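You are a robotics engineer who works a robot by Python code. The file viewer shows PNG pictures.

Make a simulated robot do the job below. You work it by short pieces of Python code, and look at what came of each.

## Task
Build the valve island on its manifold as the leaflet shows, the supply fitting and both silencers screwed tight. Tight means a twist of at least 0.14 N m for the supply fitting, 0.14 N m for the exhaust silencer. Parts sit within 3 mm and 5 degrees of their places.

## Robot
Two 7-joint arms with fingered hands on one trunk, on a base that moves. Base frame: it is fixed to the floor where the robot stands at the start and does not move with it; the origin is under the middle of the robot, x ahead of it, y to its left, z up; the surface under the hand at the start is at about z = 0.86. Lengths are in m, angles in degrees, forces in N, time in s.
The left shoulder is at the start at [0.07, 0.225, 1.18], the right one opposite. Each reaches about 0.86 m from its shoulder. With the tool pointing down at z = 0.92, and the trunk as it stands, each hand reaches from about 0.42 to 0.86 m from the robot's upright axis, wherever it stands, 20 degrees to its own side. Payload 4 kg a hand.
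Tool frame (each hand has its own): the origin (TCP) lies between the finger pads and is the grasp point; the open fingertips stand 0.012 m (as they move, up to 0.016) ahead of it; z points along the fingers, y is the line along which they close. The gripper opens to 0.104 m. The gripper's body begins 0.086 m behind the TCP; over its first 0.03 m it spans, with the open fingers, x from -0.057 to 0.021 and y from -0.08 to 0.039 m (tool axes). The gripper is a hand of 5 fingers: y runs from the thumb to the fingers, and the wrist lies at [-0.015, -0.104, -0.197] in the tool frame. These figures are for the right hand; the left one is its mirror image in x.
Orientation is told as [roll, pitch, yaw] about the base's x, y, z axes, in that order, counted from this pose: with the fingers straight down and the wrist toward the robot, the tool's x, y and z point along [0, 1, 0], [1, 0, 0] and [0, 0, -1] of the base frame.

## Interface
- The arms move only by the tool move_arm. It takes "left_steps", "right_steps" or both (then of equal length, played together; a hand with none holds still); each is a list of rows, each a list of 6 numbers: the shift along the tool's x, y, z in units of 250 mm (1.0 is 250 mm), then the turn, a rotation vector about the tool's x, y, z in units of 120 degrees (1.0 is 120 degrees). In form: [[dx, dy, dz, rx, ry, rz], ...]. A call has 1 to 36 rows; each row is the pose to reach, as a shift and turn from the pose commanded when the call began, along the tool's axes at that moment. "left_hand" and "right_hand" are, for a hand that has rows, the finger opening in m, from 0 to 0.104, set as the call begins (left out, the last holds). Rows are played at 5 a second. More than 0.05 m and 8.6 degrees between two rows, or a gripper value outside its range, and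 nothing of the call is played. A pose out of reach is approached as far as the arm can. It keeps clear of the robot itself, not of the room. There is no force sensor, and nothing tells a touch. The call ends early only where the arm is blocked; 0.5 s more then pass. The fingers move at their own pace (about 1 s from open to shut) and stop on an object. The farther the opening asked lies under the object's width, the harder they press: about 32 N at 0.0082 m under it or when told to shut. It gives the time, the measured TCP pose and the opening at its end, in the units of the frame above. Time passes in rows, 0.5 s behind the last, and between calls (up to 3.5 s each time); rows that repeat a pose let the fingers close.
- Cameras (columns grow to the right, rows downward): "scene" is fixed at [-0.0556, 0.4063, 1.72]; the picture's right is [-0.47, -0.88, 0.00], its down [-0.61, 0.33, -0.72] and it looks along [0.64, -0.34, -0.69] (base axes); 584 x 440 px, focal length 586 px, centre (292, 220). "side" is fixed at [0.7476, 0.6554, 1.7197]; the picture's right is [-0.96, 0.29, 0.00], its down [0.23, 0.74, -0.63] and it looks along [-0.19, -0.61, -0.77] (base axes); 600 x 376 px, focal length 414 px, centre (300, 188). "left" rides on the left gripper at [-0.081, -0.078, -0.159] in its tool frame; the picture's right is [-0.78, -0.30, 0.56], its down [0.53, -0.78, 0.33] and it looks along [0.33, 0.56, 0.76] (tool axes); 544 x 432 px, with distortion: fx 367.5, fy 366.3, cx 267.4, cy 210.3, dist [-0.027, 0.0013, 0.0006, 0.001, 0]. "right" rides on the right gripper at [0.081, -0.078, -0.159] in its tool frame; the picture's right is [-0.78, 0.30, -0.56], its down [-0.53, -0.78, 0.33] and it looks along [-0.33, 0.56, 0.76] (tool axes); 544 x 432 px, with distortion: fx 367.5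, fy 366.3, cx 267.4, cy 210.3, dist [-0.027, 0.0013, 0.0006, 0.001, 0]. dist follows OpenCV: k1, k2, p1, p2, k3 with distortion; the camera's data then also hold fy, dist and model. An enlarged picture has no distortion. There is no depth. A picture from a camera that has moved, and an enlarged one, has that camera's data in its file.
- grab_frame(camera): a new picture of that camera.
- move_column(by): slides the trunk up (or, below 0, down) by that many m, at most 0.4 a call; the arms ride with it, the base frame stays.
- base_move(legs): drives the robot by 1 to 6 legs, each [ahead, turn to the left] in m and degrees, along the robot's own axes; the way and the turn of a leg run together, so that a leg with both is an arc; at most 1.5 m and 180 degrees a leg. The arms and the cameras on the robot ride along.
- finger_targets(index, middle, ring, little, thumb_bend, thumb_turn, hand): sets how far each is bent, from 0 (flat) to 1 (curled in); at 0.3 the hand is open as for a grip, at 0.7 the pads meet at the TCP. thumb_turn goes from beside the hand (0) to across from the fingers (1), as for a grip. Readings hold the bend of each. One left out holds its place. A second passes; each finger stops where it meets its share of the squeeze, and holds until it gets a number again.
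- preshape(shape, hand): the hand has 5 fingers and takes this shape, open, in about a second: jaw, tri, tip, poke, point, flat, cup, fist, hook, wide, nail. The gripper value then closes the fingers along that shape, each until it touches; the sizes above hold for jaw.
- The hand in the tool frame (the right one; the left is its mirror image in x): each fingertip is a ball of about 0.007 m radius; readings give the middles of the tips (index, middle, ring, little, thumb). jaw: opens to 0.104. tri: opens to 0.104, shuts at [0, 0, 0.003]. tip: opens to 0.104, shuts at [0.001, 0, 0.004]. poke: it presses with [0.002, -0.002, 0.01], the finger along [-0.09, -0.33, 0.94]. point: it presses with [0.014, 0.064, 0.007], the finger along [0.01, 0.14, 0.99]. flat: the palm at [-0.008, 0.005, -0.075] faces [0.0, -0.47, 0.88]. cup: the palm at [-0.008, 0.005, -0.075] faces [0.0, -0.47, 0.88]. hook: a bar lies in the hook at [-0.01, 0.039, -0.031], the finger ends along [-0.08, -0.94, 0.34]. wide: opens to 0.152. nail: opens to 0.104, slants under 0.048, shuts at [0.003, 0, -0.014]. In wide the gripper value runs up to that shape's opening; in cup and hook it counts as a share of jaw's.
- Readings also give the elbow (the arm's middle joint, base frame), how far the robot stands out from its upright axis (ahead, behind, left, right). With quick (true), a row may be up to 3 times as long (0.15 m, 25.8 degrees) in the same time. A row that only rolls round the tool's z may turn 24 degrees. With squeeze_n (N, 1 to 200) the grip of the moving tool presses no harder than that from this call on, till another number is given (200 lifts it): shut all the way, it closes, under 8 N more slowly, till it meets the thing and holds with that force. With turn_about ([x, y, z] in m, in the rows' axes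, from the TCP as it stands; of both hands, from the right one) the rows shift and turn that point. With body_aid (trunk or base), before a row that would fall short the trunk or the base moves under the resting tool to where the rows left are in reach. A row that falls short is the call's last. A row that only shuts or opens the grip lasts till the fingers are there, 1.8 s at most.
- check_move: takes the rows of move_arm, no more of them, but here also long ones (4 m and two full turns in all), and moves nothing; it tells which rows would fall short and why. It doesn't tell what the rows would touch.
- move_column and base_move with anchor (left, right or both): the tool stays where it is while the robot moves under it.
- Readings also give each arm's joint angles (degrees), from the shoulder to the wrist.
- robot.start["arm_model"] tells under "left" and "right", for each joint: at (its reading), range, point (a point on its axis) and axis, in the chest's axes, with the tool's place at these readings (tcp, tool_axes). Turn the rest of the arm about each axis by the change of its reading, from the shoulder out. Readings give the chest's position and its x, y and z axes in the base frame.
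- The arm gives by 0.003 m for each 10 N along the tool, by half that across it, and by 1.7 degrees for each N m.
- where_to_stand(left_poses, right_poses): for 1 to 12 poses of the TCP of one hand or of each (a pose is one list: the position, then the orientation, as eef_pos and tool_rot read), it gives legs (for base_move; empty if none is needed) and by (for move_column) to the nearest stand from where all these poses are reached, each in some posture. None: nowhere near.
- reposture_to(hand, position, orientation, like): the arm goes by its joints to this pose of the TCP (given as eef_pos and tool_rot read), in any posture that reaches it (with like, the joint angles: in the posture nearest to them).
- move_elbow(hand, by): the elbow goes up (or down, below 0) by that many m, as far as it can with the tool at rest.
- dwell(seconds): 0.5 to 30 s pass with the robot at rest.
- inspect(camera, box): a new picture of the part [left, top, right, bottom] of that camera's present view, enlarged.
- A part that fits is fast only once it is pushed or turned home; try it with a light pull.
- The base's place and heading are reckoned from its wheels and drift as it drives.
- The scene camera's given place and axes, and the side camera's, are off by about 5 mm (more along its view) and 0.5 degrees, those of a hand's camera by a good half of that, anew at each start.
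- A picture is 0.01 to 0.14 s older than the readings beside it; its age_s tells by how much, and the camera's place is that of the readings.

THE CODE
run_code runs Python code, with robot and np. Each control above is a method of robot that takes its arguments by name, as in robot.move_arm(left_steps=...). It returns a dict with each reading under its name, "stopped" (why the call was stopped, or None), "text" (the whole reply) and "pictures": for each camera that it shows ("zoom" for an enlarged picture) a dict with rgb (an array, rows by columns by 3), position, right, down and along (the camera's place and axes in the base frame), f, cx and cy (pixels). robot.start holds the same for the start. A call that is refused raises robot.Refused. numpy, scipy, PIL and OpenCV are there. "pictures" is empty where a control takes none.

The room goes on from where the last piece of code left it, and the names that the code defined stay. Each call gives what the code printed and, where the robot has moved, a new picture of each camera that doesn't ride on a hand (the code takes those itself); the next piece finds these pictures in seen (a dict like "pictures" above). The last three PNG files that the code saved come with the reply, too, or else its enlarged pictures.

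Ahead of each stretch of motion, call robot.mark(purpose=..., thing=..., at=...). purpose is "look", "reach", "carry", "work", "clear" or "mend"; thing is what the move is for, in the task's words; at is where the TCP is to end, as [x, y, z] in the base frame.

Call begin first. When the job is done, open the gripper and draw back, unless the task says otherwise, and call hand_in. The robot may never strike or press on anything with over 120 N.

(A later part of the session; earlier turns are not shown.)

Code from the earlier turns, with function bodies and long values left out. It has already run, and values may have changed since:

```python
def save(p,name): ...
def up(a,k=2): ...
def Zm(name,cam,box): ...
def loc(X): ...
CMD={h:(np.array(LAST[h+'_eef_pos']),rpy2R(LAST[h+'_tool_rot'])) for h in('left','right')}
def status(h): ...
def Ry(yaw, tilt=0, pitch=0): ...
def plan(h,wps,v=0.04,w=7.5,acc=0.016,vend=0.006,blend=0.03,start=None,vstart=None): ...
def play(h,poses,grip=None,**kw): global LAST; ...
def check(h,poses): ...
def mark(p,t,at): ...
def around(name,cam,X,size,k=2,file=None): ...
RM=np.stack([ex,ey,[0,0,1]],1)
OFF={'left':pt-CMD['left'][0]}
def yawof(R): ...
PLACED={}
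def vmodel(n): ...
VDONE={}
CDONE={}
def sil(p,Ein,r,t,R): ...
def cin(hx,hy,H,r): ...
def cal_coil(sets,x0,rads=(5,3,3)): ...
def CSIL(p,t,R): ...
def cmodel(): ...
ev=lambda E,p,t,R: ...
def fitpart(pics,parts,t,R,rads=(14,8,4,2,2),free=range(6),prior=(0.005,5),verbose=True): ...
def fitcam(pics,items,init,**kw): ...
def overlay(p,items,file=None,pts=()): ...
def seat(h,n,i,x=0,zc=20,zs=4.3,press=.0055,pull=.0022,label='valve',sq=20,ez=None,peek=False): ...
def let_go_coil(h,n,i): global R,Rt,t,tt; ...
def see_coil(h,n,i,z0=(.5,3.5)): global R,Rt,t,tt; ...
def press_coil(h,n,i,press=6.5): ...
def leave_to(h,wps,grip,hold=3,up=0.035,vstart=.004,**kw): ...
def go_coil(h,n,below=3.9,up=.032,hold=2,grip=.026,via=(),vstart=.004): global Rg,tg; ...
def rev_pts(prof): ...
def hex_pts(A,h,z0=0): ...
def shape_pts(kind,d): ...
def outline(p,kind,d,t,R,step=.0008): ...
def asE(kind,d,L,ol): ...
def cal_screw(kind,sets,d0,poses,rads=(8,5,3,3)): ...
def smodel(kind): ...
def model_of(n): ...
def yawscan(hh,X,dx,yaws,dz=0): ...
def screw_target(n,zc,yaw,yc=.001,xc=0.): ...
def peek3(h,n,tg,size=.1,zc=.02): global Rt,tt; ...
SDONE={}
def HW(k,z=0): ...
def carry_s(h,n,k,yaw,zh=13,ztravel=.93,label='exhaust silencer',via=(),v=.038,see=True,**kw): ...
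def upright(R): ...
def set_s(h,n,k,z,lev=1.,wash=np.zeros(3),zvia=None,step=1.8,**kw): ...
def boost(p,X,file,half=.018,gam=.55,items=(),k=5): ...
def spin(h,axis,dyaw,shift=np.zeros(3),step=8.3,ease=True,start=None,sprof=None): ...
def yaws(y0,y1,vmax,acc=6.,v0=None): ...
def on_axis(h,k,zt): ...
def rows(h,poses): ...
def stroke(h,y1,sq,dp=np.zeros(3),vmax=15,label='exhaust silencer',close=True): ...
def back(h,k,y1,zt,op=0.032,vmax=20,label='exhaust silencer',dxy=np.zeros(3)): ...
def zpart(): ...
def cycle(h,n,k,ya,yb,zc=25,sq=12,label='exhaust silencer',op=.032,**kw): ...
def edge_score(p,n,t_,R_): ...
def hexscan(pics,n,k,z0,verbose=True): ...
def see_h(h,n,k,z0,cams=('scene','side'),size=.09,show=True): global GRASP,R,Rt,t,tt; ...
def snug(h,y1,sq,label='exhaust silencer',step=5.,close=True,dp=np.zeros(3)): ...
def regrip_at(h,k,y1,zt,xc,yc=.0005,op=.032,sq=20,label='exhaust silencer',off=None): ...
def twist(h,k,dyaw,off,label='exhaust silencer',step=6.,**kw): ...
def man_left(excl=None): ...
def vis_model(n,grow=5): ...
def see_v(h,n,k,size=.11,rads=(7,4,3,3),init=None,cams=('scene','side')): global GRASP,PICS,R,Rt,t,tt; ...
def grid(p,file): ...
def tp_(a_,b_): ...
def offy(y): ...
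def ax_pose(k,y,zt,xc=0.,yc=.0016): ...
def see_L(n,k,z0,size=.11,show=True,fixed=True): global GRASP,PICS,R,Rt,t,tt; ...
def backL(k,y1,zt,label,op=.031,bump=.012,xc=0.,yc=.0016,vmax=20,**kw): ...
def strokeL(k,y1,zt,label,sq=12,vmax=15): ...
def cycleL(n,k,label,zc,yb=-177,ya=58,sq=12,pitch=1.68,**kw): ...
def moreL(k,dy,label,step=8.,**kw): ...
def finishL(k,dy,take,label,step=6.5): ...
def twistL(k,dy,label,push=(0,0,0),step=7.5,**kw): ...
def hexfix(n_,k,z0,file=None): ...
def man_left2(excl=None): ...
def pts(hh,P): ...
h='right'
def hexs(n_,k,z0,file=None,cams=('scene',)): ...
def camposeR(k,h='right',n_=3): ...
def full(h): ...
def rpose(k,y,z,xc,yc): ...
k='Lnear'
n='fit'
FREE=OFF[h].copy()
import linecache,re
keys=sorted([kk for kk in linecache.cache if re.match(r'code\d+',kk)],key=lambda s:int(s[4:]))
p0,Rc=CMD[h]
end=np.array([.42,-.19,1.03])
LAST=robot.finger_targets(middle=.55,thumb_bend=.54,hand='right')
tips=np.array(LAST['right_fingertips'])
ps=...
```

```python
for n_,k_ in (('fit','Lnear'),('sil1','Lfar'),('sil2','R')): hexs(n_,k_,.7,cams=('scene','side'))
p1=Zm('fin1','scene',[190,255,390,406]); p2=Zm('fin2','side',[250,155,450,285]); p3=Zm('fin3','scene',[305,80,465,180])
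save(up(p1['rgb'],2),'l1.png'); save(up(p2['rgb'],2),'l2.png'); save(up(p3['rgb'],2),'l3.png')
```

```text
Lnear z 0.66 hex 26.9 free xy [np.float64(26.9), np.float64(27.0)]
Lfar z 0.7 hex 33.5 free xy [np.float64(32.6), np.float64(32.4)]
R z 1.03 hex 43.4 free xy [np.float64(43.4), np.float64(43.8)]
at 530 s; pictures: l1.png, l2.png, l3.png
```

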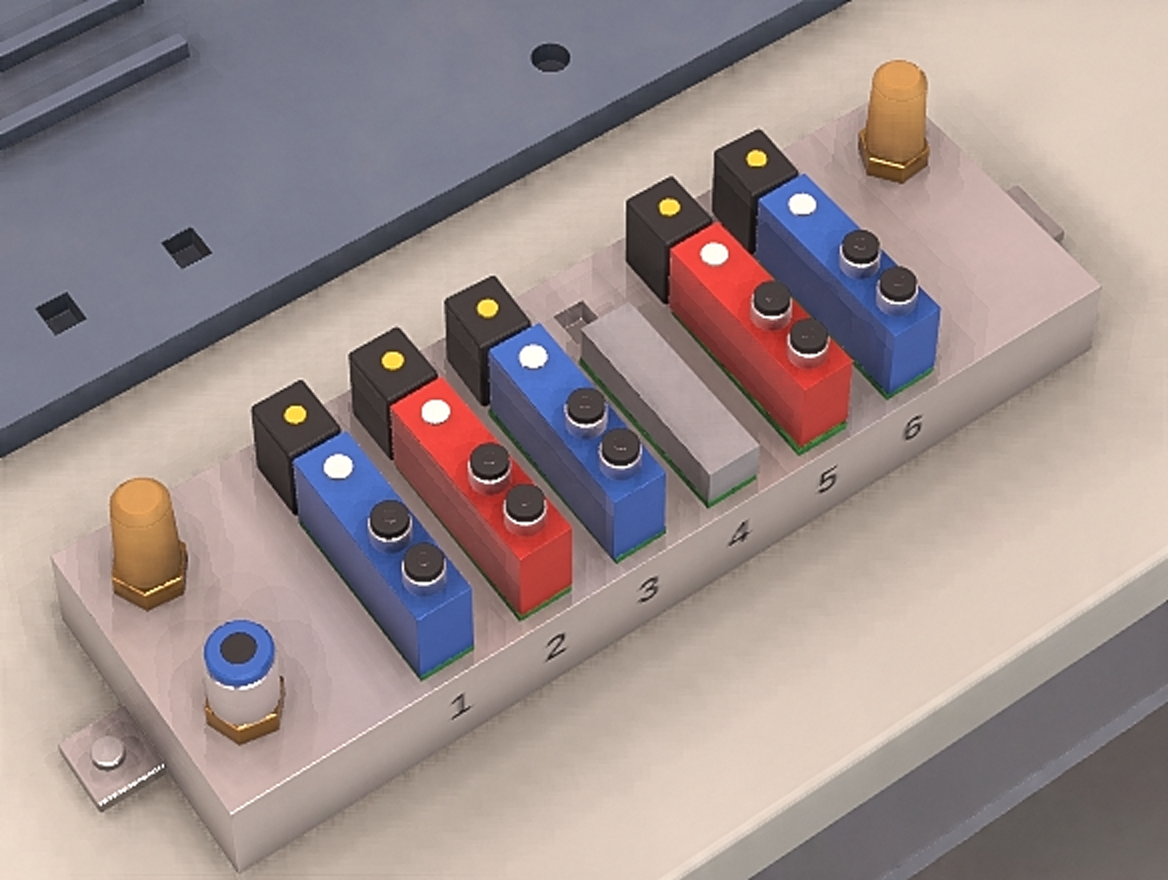

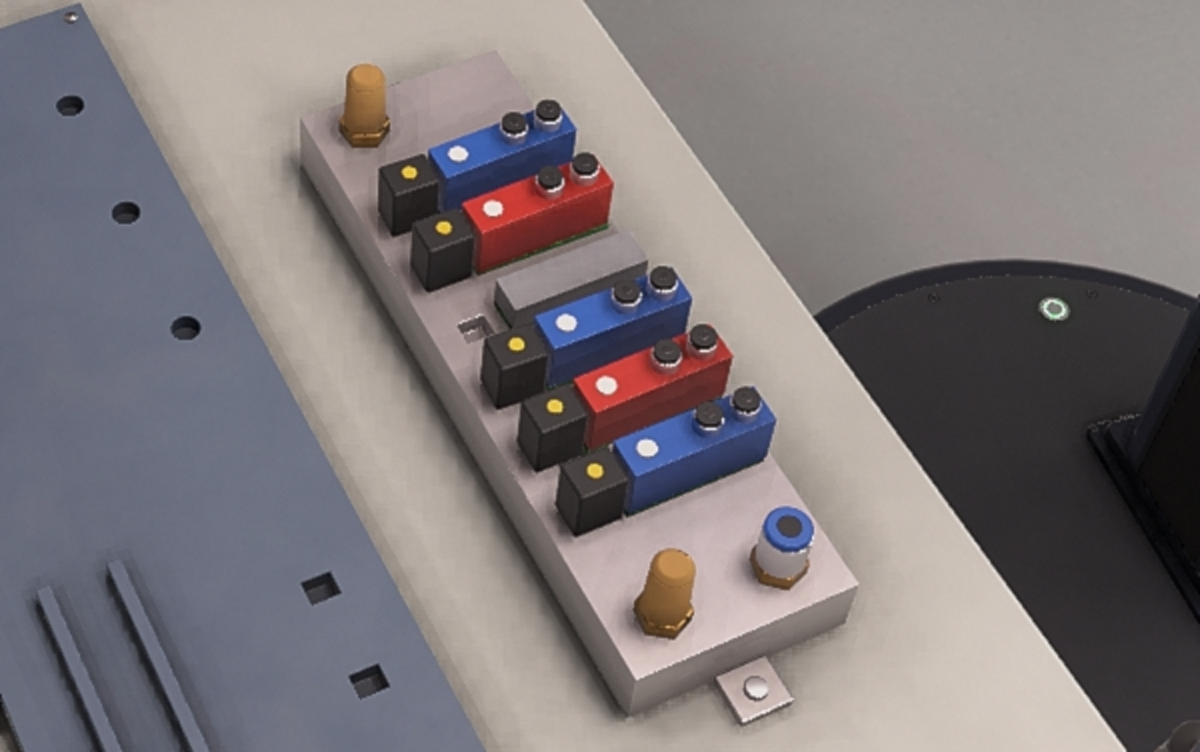

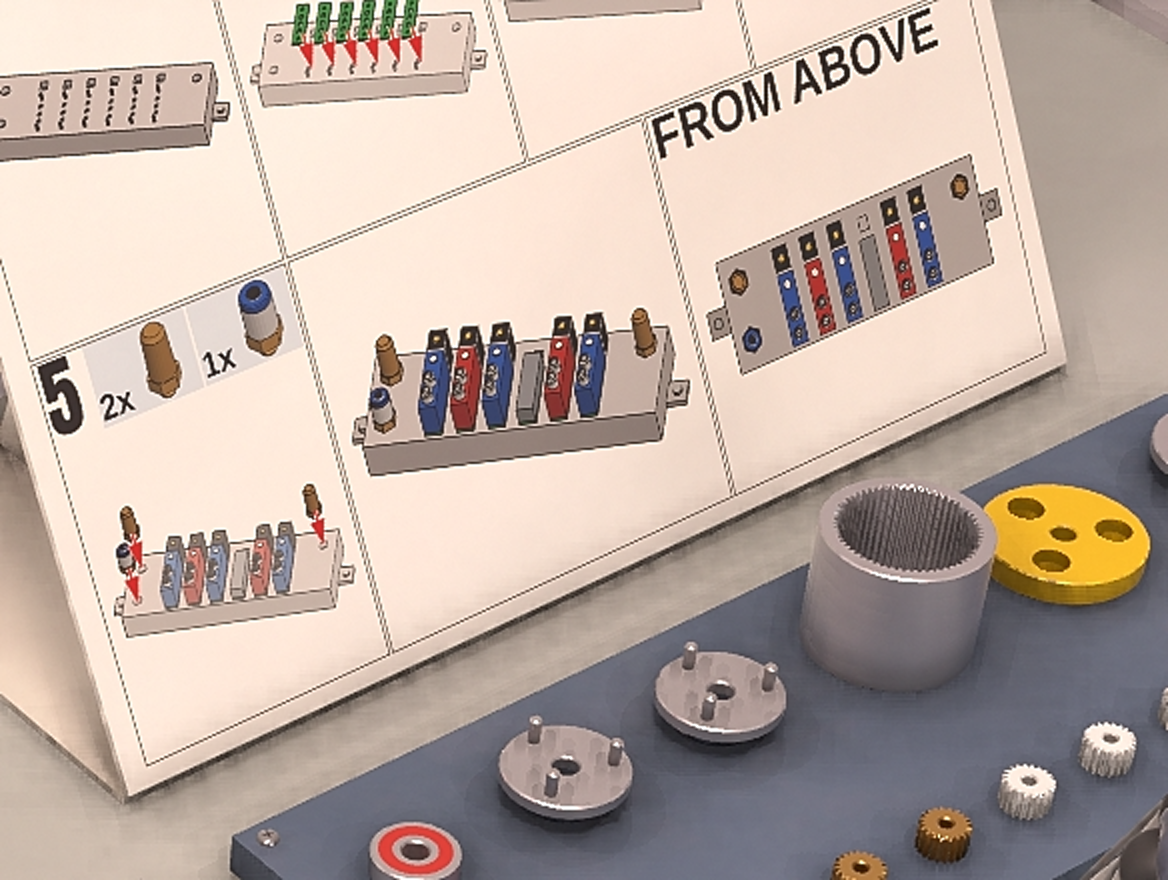

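```python
print(VDONE,CDONE)
import io,contextlib
for key,(t0,R0_) in PLACED.items():
    nm=SDONE.get(key) or (key if isinstance(key,str) else None)
    try:
        mod=model_of(nm)
    except Exception as e:
        print(key,'no model'); continue
    try:
        X=t0+[0,0,.012]; pp=[around('a_c','scene',X,.1),around('a_s','side',X,.1)]
        t1,R1=fitpart(pp,mod,t0.copy(),R0_.copy(),rads=(4,3,2),free=[0,1,2,5],verbose=False)
        print(key,nm,'at',np.round(loc(t1),1),'moved since placing',np.round((t1-t0)*1000,1),'yaw change',round(yawof(R1@R0_.T),1))
    except Exception as e: print(key,'fit failed',repr(e)[:80])
```

```text
{4: 'blank', 1: 'blue0', 5: 'redR', 6: 'blue1', 3: 'blue2', 2: 'redL'} {6: 'coil1', 5: 'coil2', 3: 'coil3', 2: 'coil4', 1: 'coil5'}
G6 G6 at [   0.1 -164.     3.7] moved since placing [-0.5  1.3 -0.1] yaw change 1.4
G5 G5 at [  -0.2 -131.2    4. ] moved since placing [ 0.4  0.8 -0. ] yaw change 2.4
G4 G4 at [ -0.1 -98.5   4.3] moved since placing [0.  0.1 0.4] yaw change -0.0
G3 G3 at [ -0.1 -65.4   4.4] moved since placing [-0.5  0.8  0.5] yaw change -1.1
G1 G1 at [-0.1  1.1  4.3] moved since placing [-0.6  1.3  0.4] yaw change -0.1
G2 G2 at [ -0.  -32.2   4. ] moved since placing [-0.5  1.2  0.1] yaw change 1.2
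V4 V4 at [ -0.1 -99.    4.3] moved since placing [ 0.1 -0.5 -0.2] yaw change -0.1
V1 V1 at [-0.1  0.1  4. ] moved since placing [ 0.1 -0.1 -0.4] yaw change -0.1
V5 V5 at [  -0.1 -131.9    3.9] moved since placing [-0.   0.   0.1] yaw change -0.2
V6 V6 at [   0.1 -165.1    3.6] moved since placing [ 0.3 -0.1 -0.1] yaw change -0.2
V3 V3 at [  0.  -66.1   3.8] moved since placing [ 0.4 -0.2 -0.4] yaw change 0.1
V2 V2 at [ -0.2 -32.8   3.9] moved since placing [-0.2 -0.2  0.1] yaw change -0.3
C6 C6 at [  43.9 -163.6    4.5] moved since placing [-1.3  1.4  4.1] yaw change 3.0
C5 C5 at [  45.5 -131.1    3.8] moved since placing [0.4 0.8 3.2] yaw change 1.6
C3 C3 at [ 46.2 -64.5   5.6] moved since placing [1.2 1.8 5.3] yaw change 2.4
C2 C2 at [ 45.  -31.9   4.5] moved since placing [-0.1  0.9  3.7] yaw change 0.9
C1 C1 at [44.5  0.9  4.9] moved since placing [-0.4  0.8  4.6] yaw change 0.5
R sil2 at [  41.  -217.5    1.1] moved since placing [-0.1  0.   0.1] yaw change -0.0
Lnear fit at [-11.2  52.6   1.2] moved since placing [-0.4  0.2  0.7] yaw change -0.2
Lfar sil1 at [40.8 52.6  1.3] moved since placing [-0.5  0.2  0.8] yaw change 0.1
at 530 s; pictures: 2549_zoom.png, 2551_zoom.png, 2553_zoom.png
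```

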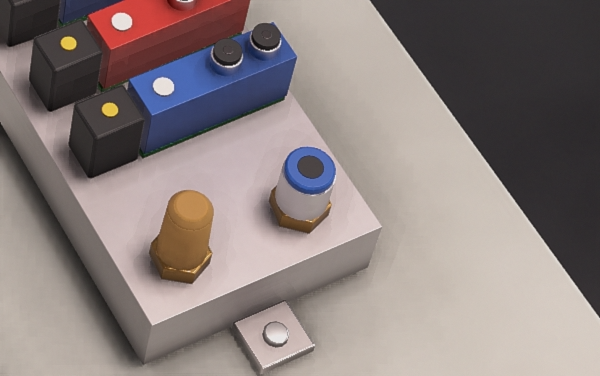

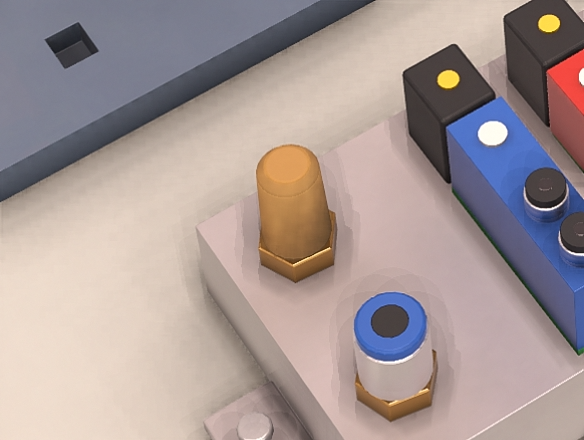

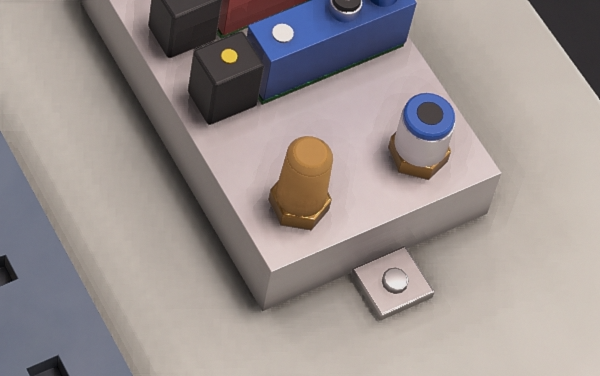

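```python
for pre,D_ in (('C',CDONE),('V',VDONE)):
    for st in sorted(D_):
        t0,R0_=PLACED[pre+str(st)]; X=t0+[0,0,.012]; pp=[around('a_c','scene',X,.1),around('a_s','side',X,.1)]
        t1,R1=fitpart(pp,model_of(D_[st]),t0.copy(),R0_.copy(),rads=(4,3,2),free=[0,1,2,5],verbose=False)
        print(st,D_[st],'at',np.round(loc(t1),1),'moved',np.round((t1-t0)*1000,1),'yaw to manifold',round(yawof(RM.T@R1),1))
b=robot.grab_frame(camera='scene')['pictures']['scene']['rgb']; s0=robot.start['pictures']['scene']['rgb']
b2=robot.grab_frame(camera='side')['pictures']['side']['rgb']; s2=robot.start['pictures']['side']['rgb']
save(np.hstack([s0,b]),'l1.png'); save(np.hstack([s2,b2]),'l2.png')
```

```text
1 coil5 at [44.9  0.1  0.5] moved [0.1 0.  0.2] yaw to manifold 0.5
2 coil4 at [ 44.9 -32.9   0.6] moved [ 0.  -0.1 -0.2] yaw to manifold 0.9
3 coil3 at [ 45.  -65.9   0.5] moved [0.1 0.2 0.2] yaw to manifold -2.4
5 coil2 at [  45.  -132.     0.5] moved [ 0.1 -0.1 -0.1] yaw to manifold -0.2
6 coil1 at [  45.  -164.9    0.5] moved [0.  0.1 0.2] yaw to manifold -2.0
1 blue0 at [-0.1  0.1  4. ] moved [ 0.1 -0.1 -0.4] yaw to manifold -0.1
2 redL at [ -0.1 -32.9   4.1] moved [-0.1 -0.2  0.2] yaw to manifold 0.9
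3 blue2 at [  0.  -66.1   3.8] moved [ 0.4 -0.2 -0.4] yaw to manifold -1.0
4 blank at [ -0.2 -98.9   4.7] moved [ 0.  -0.3  0.1] yaw to manifold 0.1
5 redR at [  -0.1 -132.     4. ] moved [ 0.  -0.1  0.2] yaw to manifold 0.9
6 blue1 at [   0.1 -165.1    3.6] moved [ 0.3 -0.1 -0.1] yaw to manifold 0.8
at 530 s; pictures: l1.png, l2.png
```

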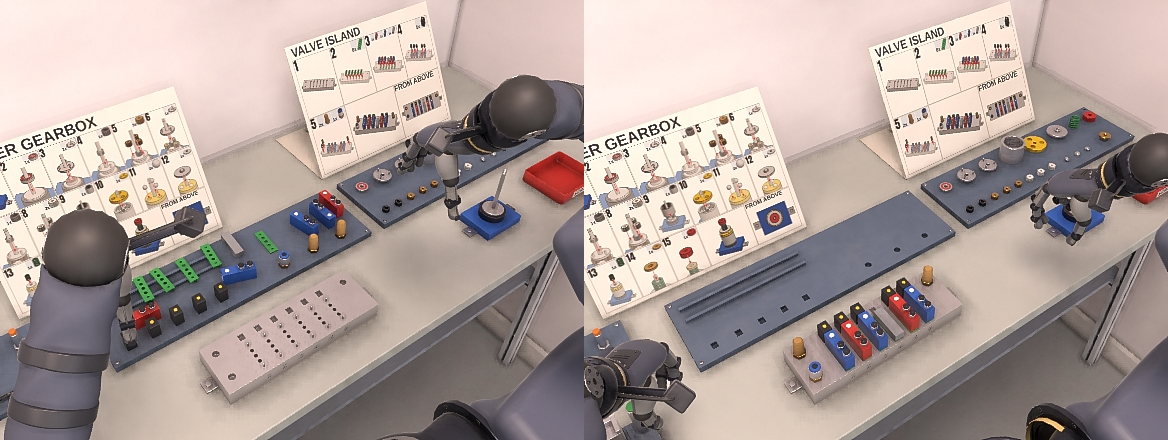

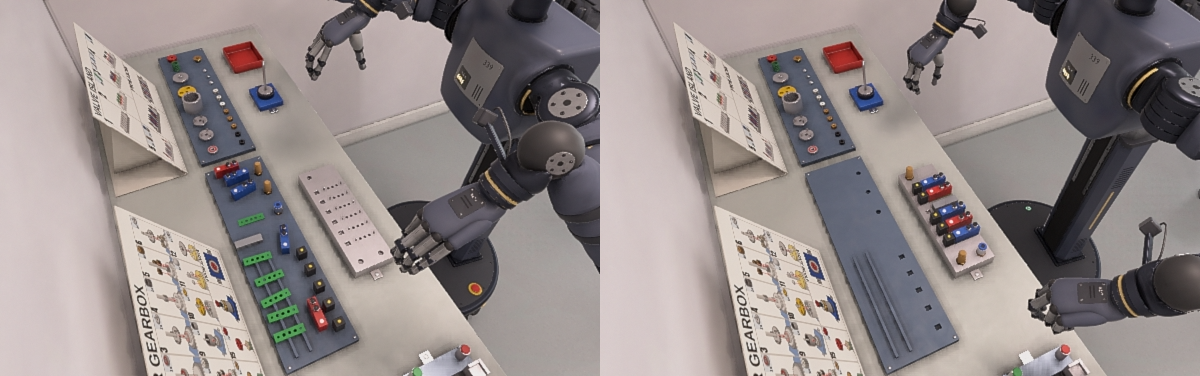

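Request:
hand_in()

```text
Handed in.
```

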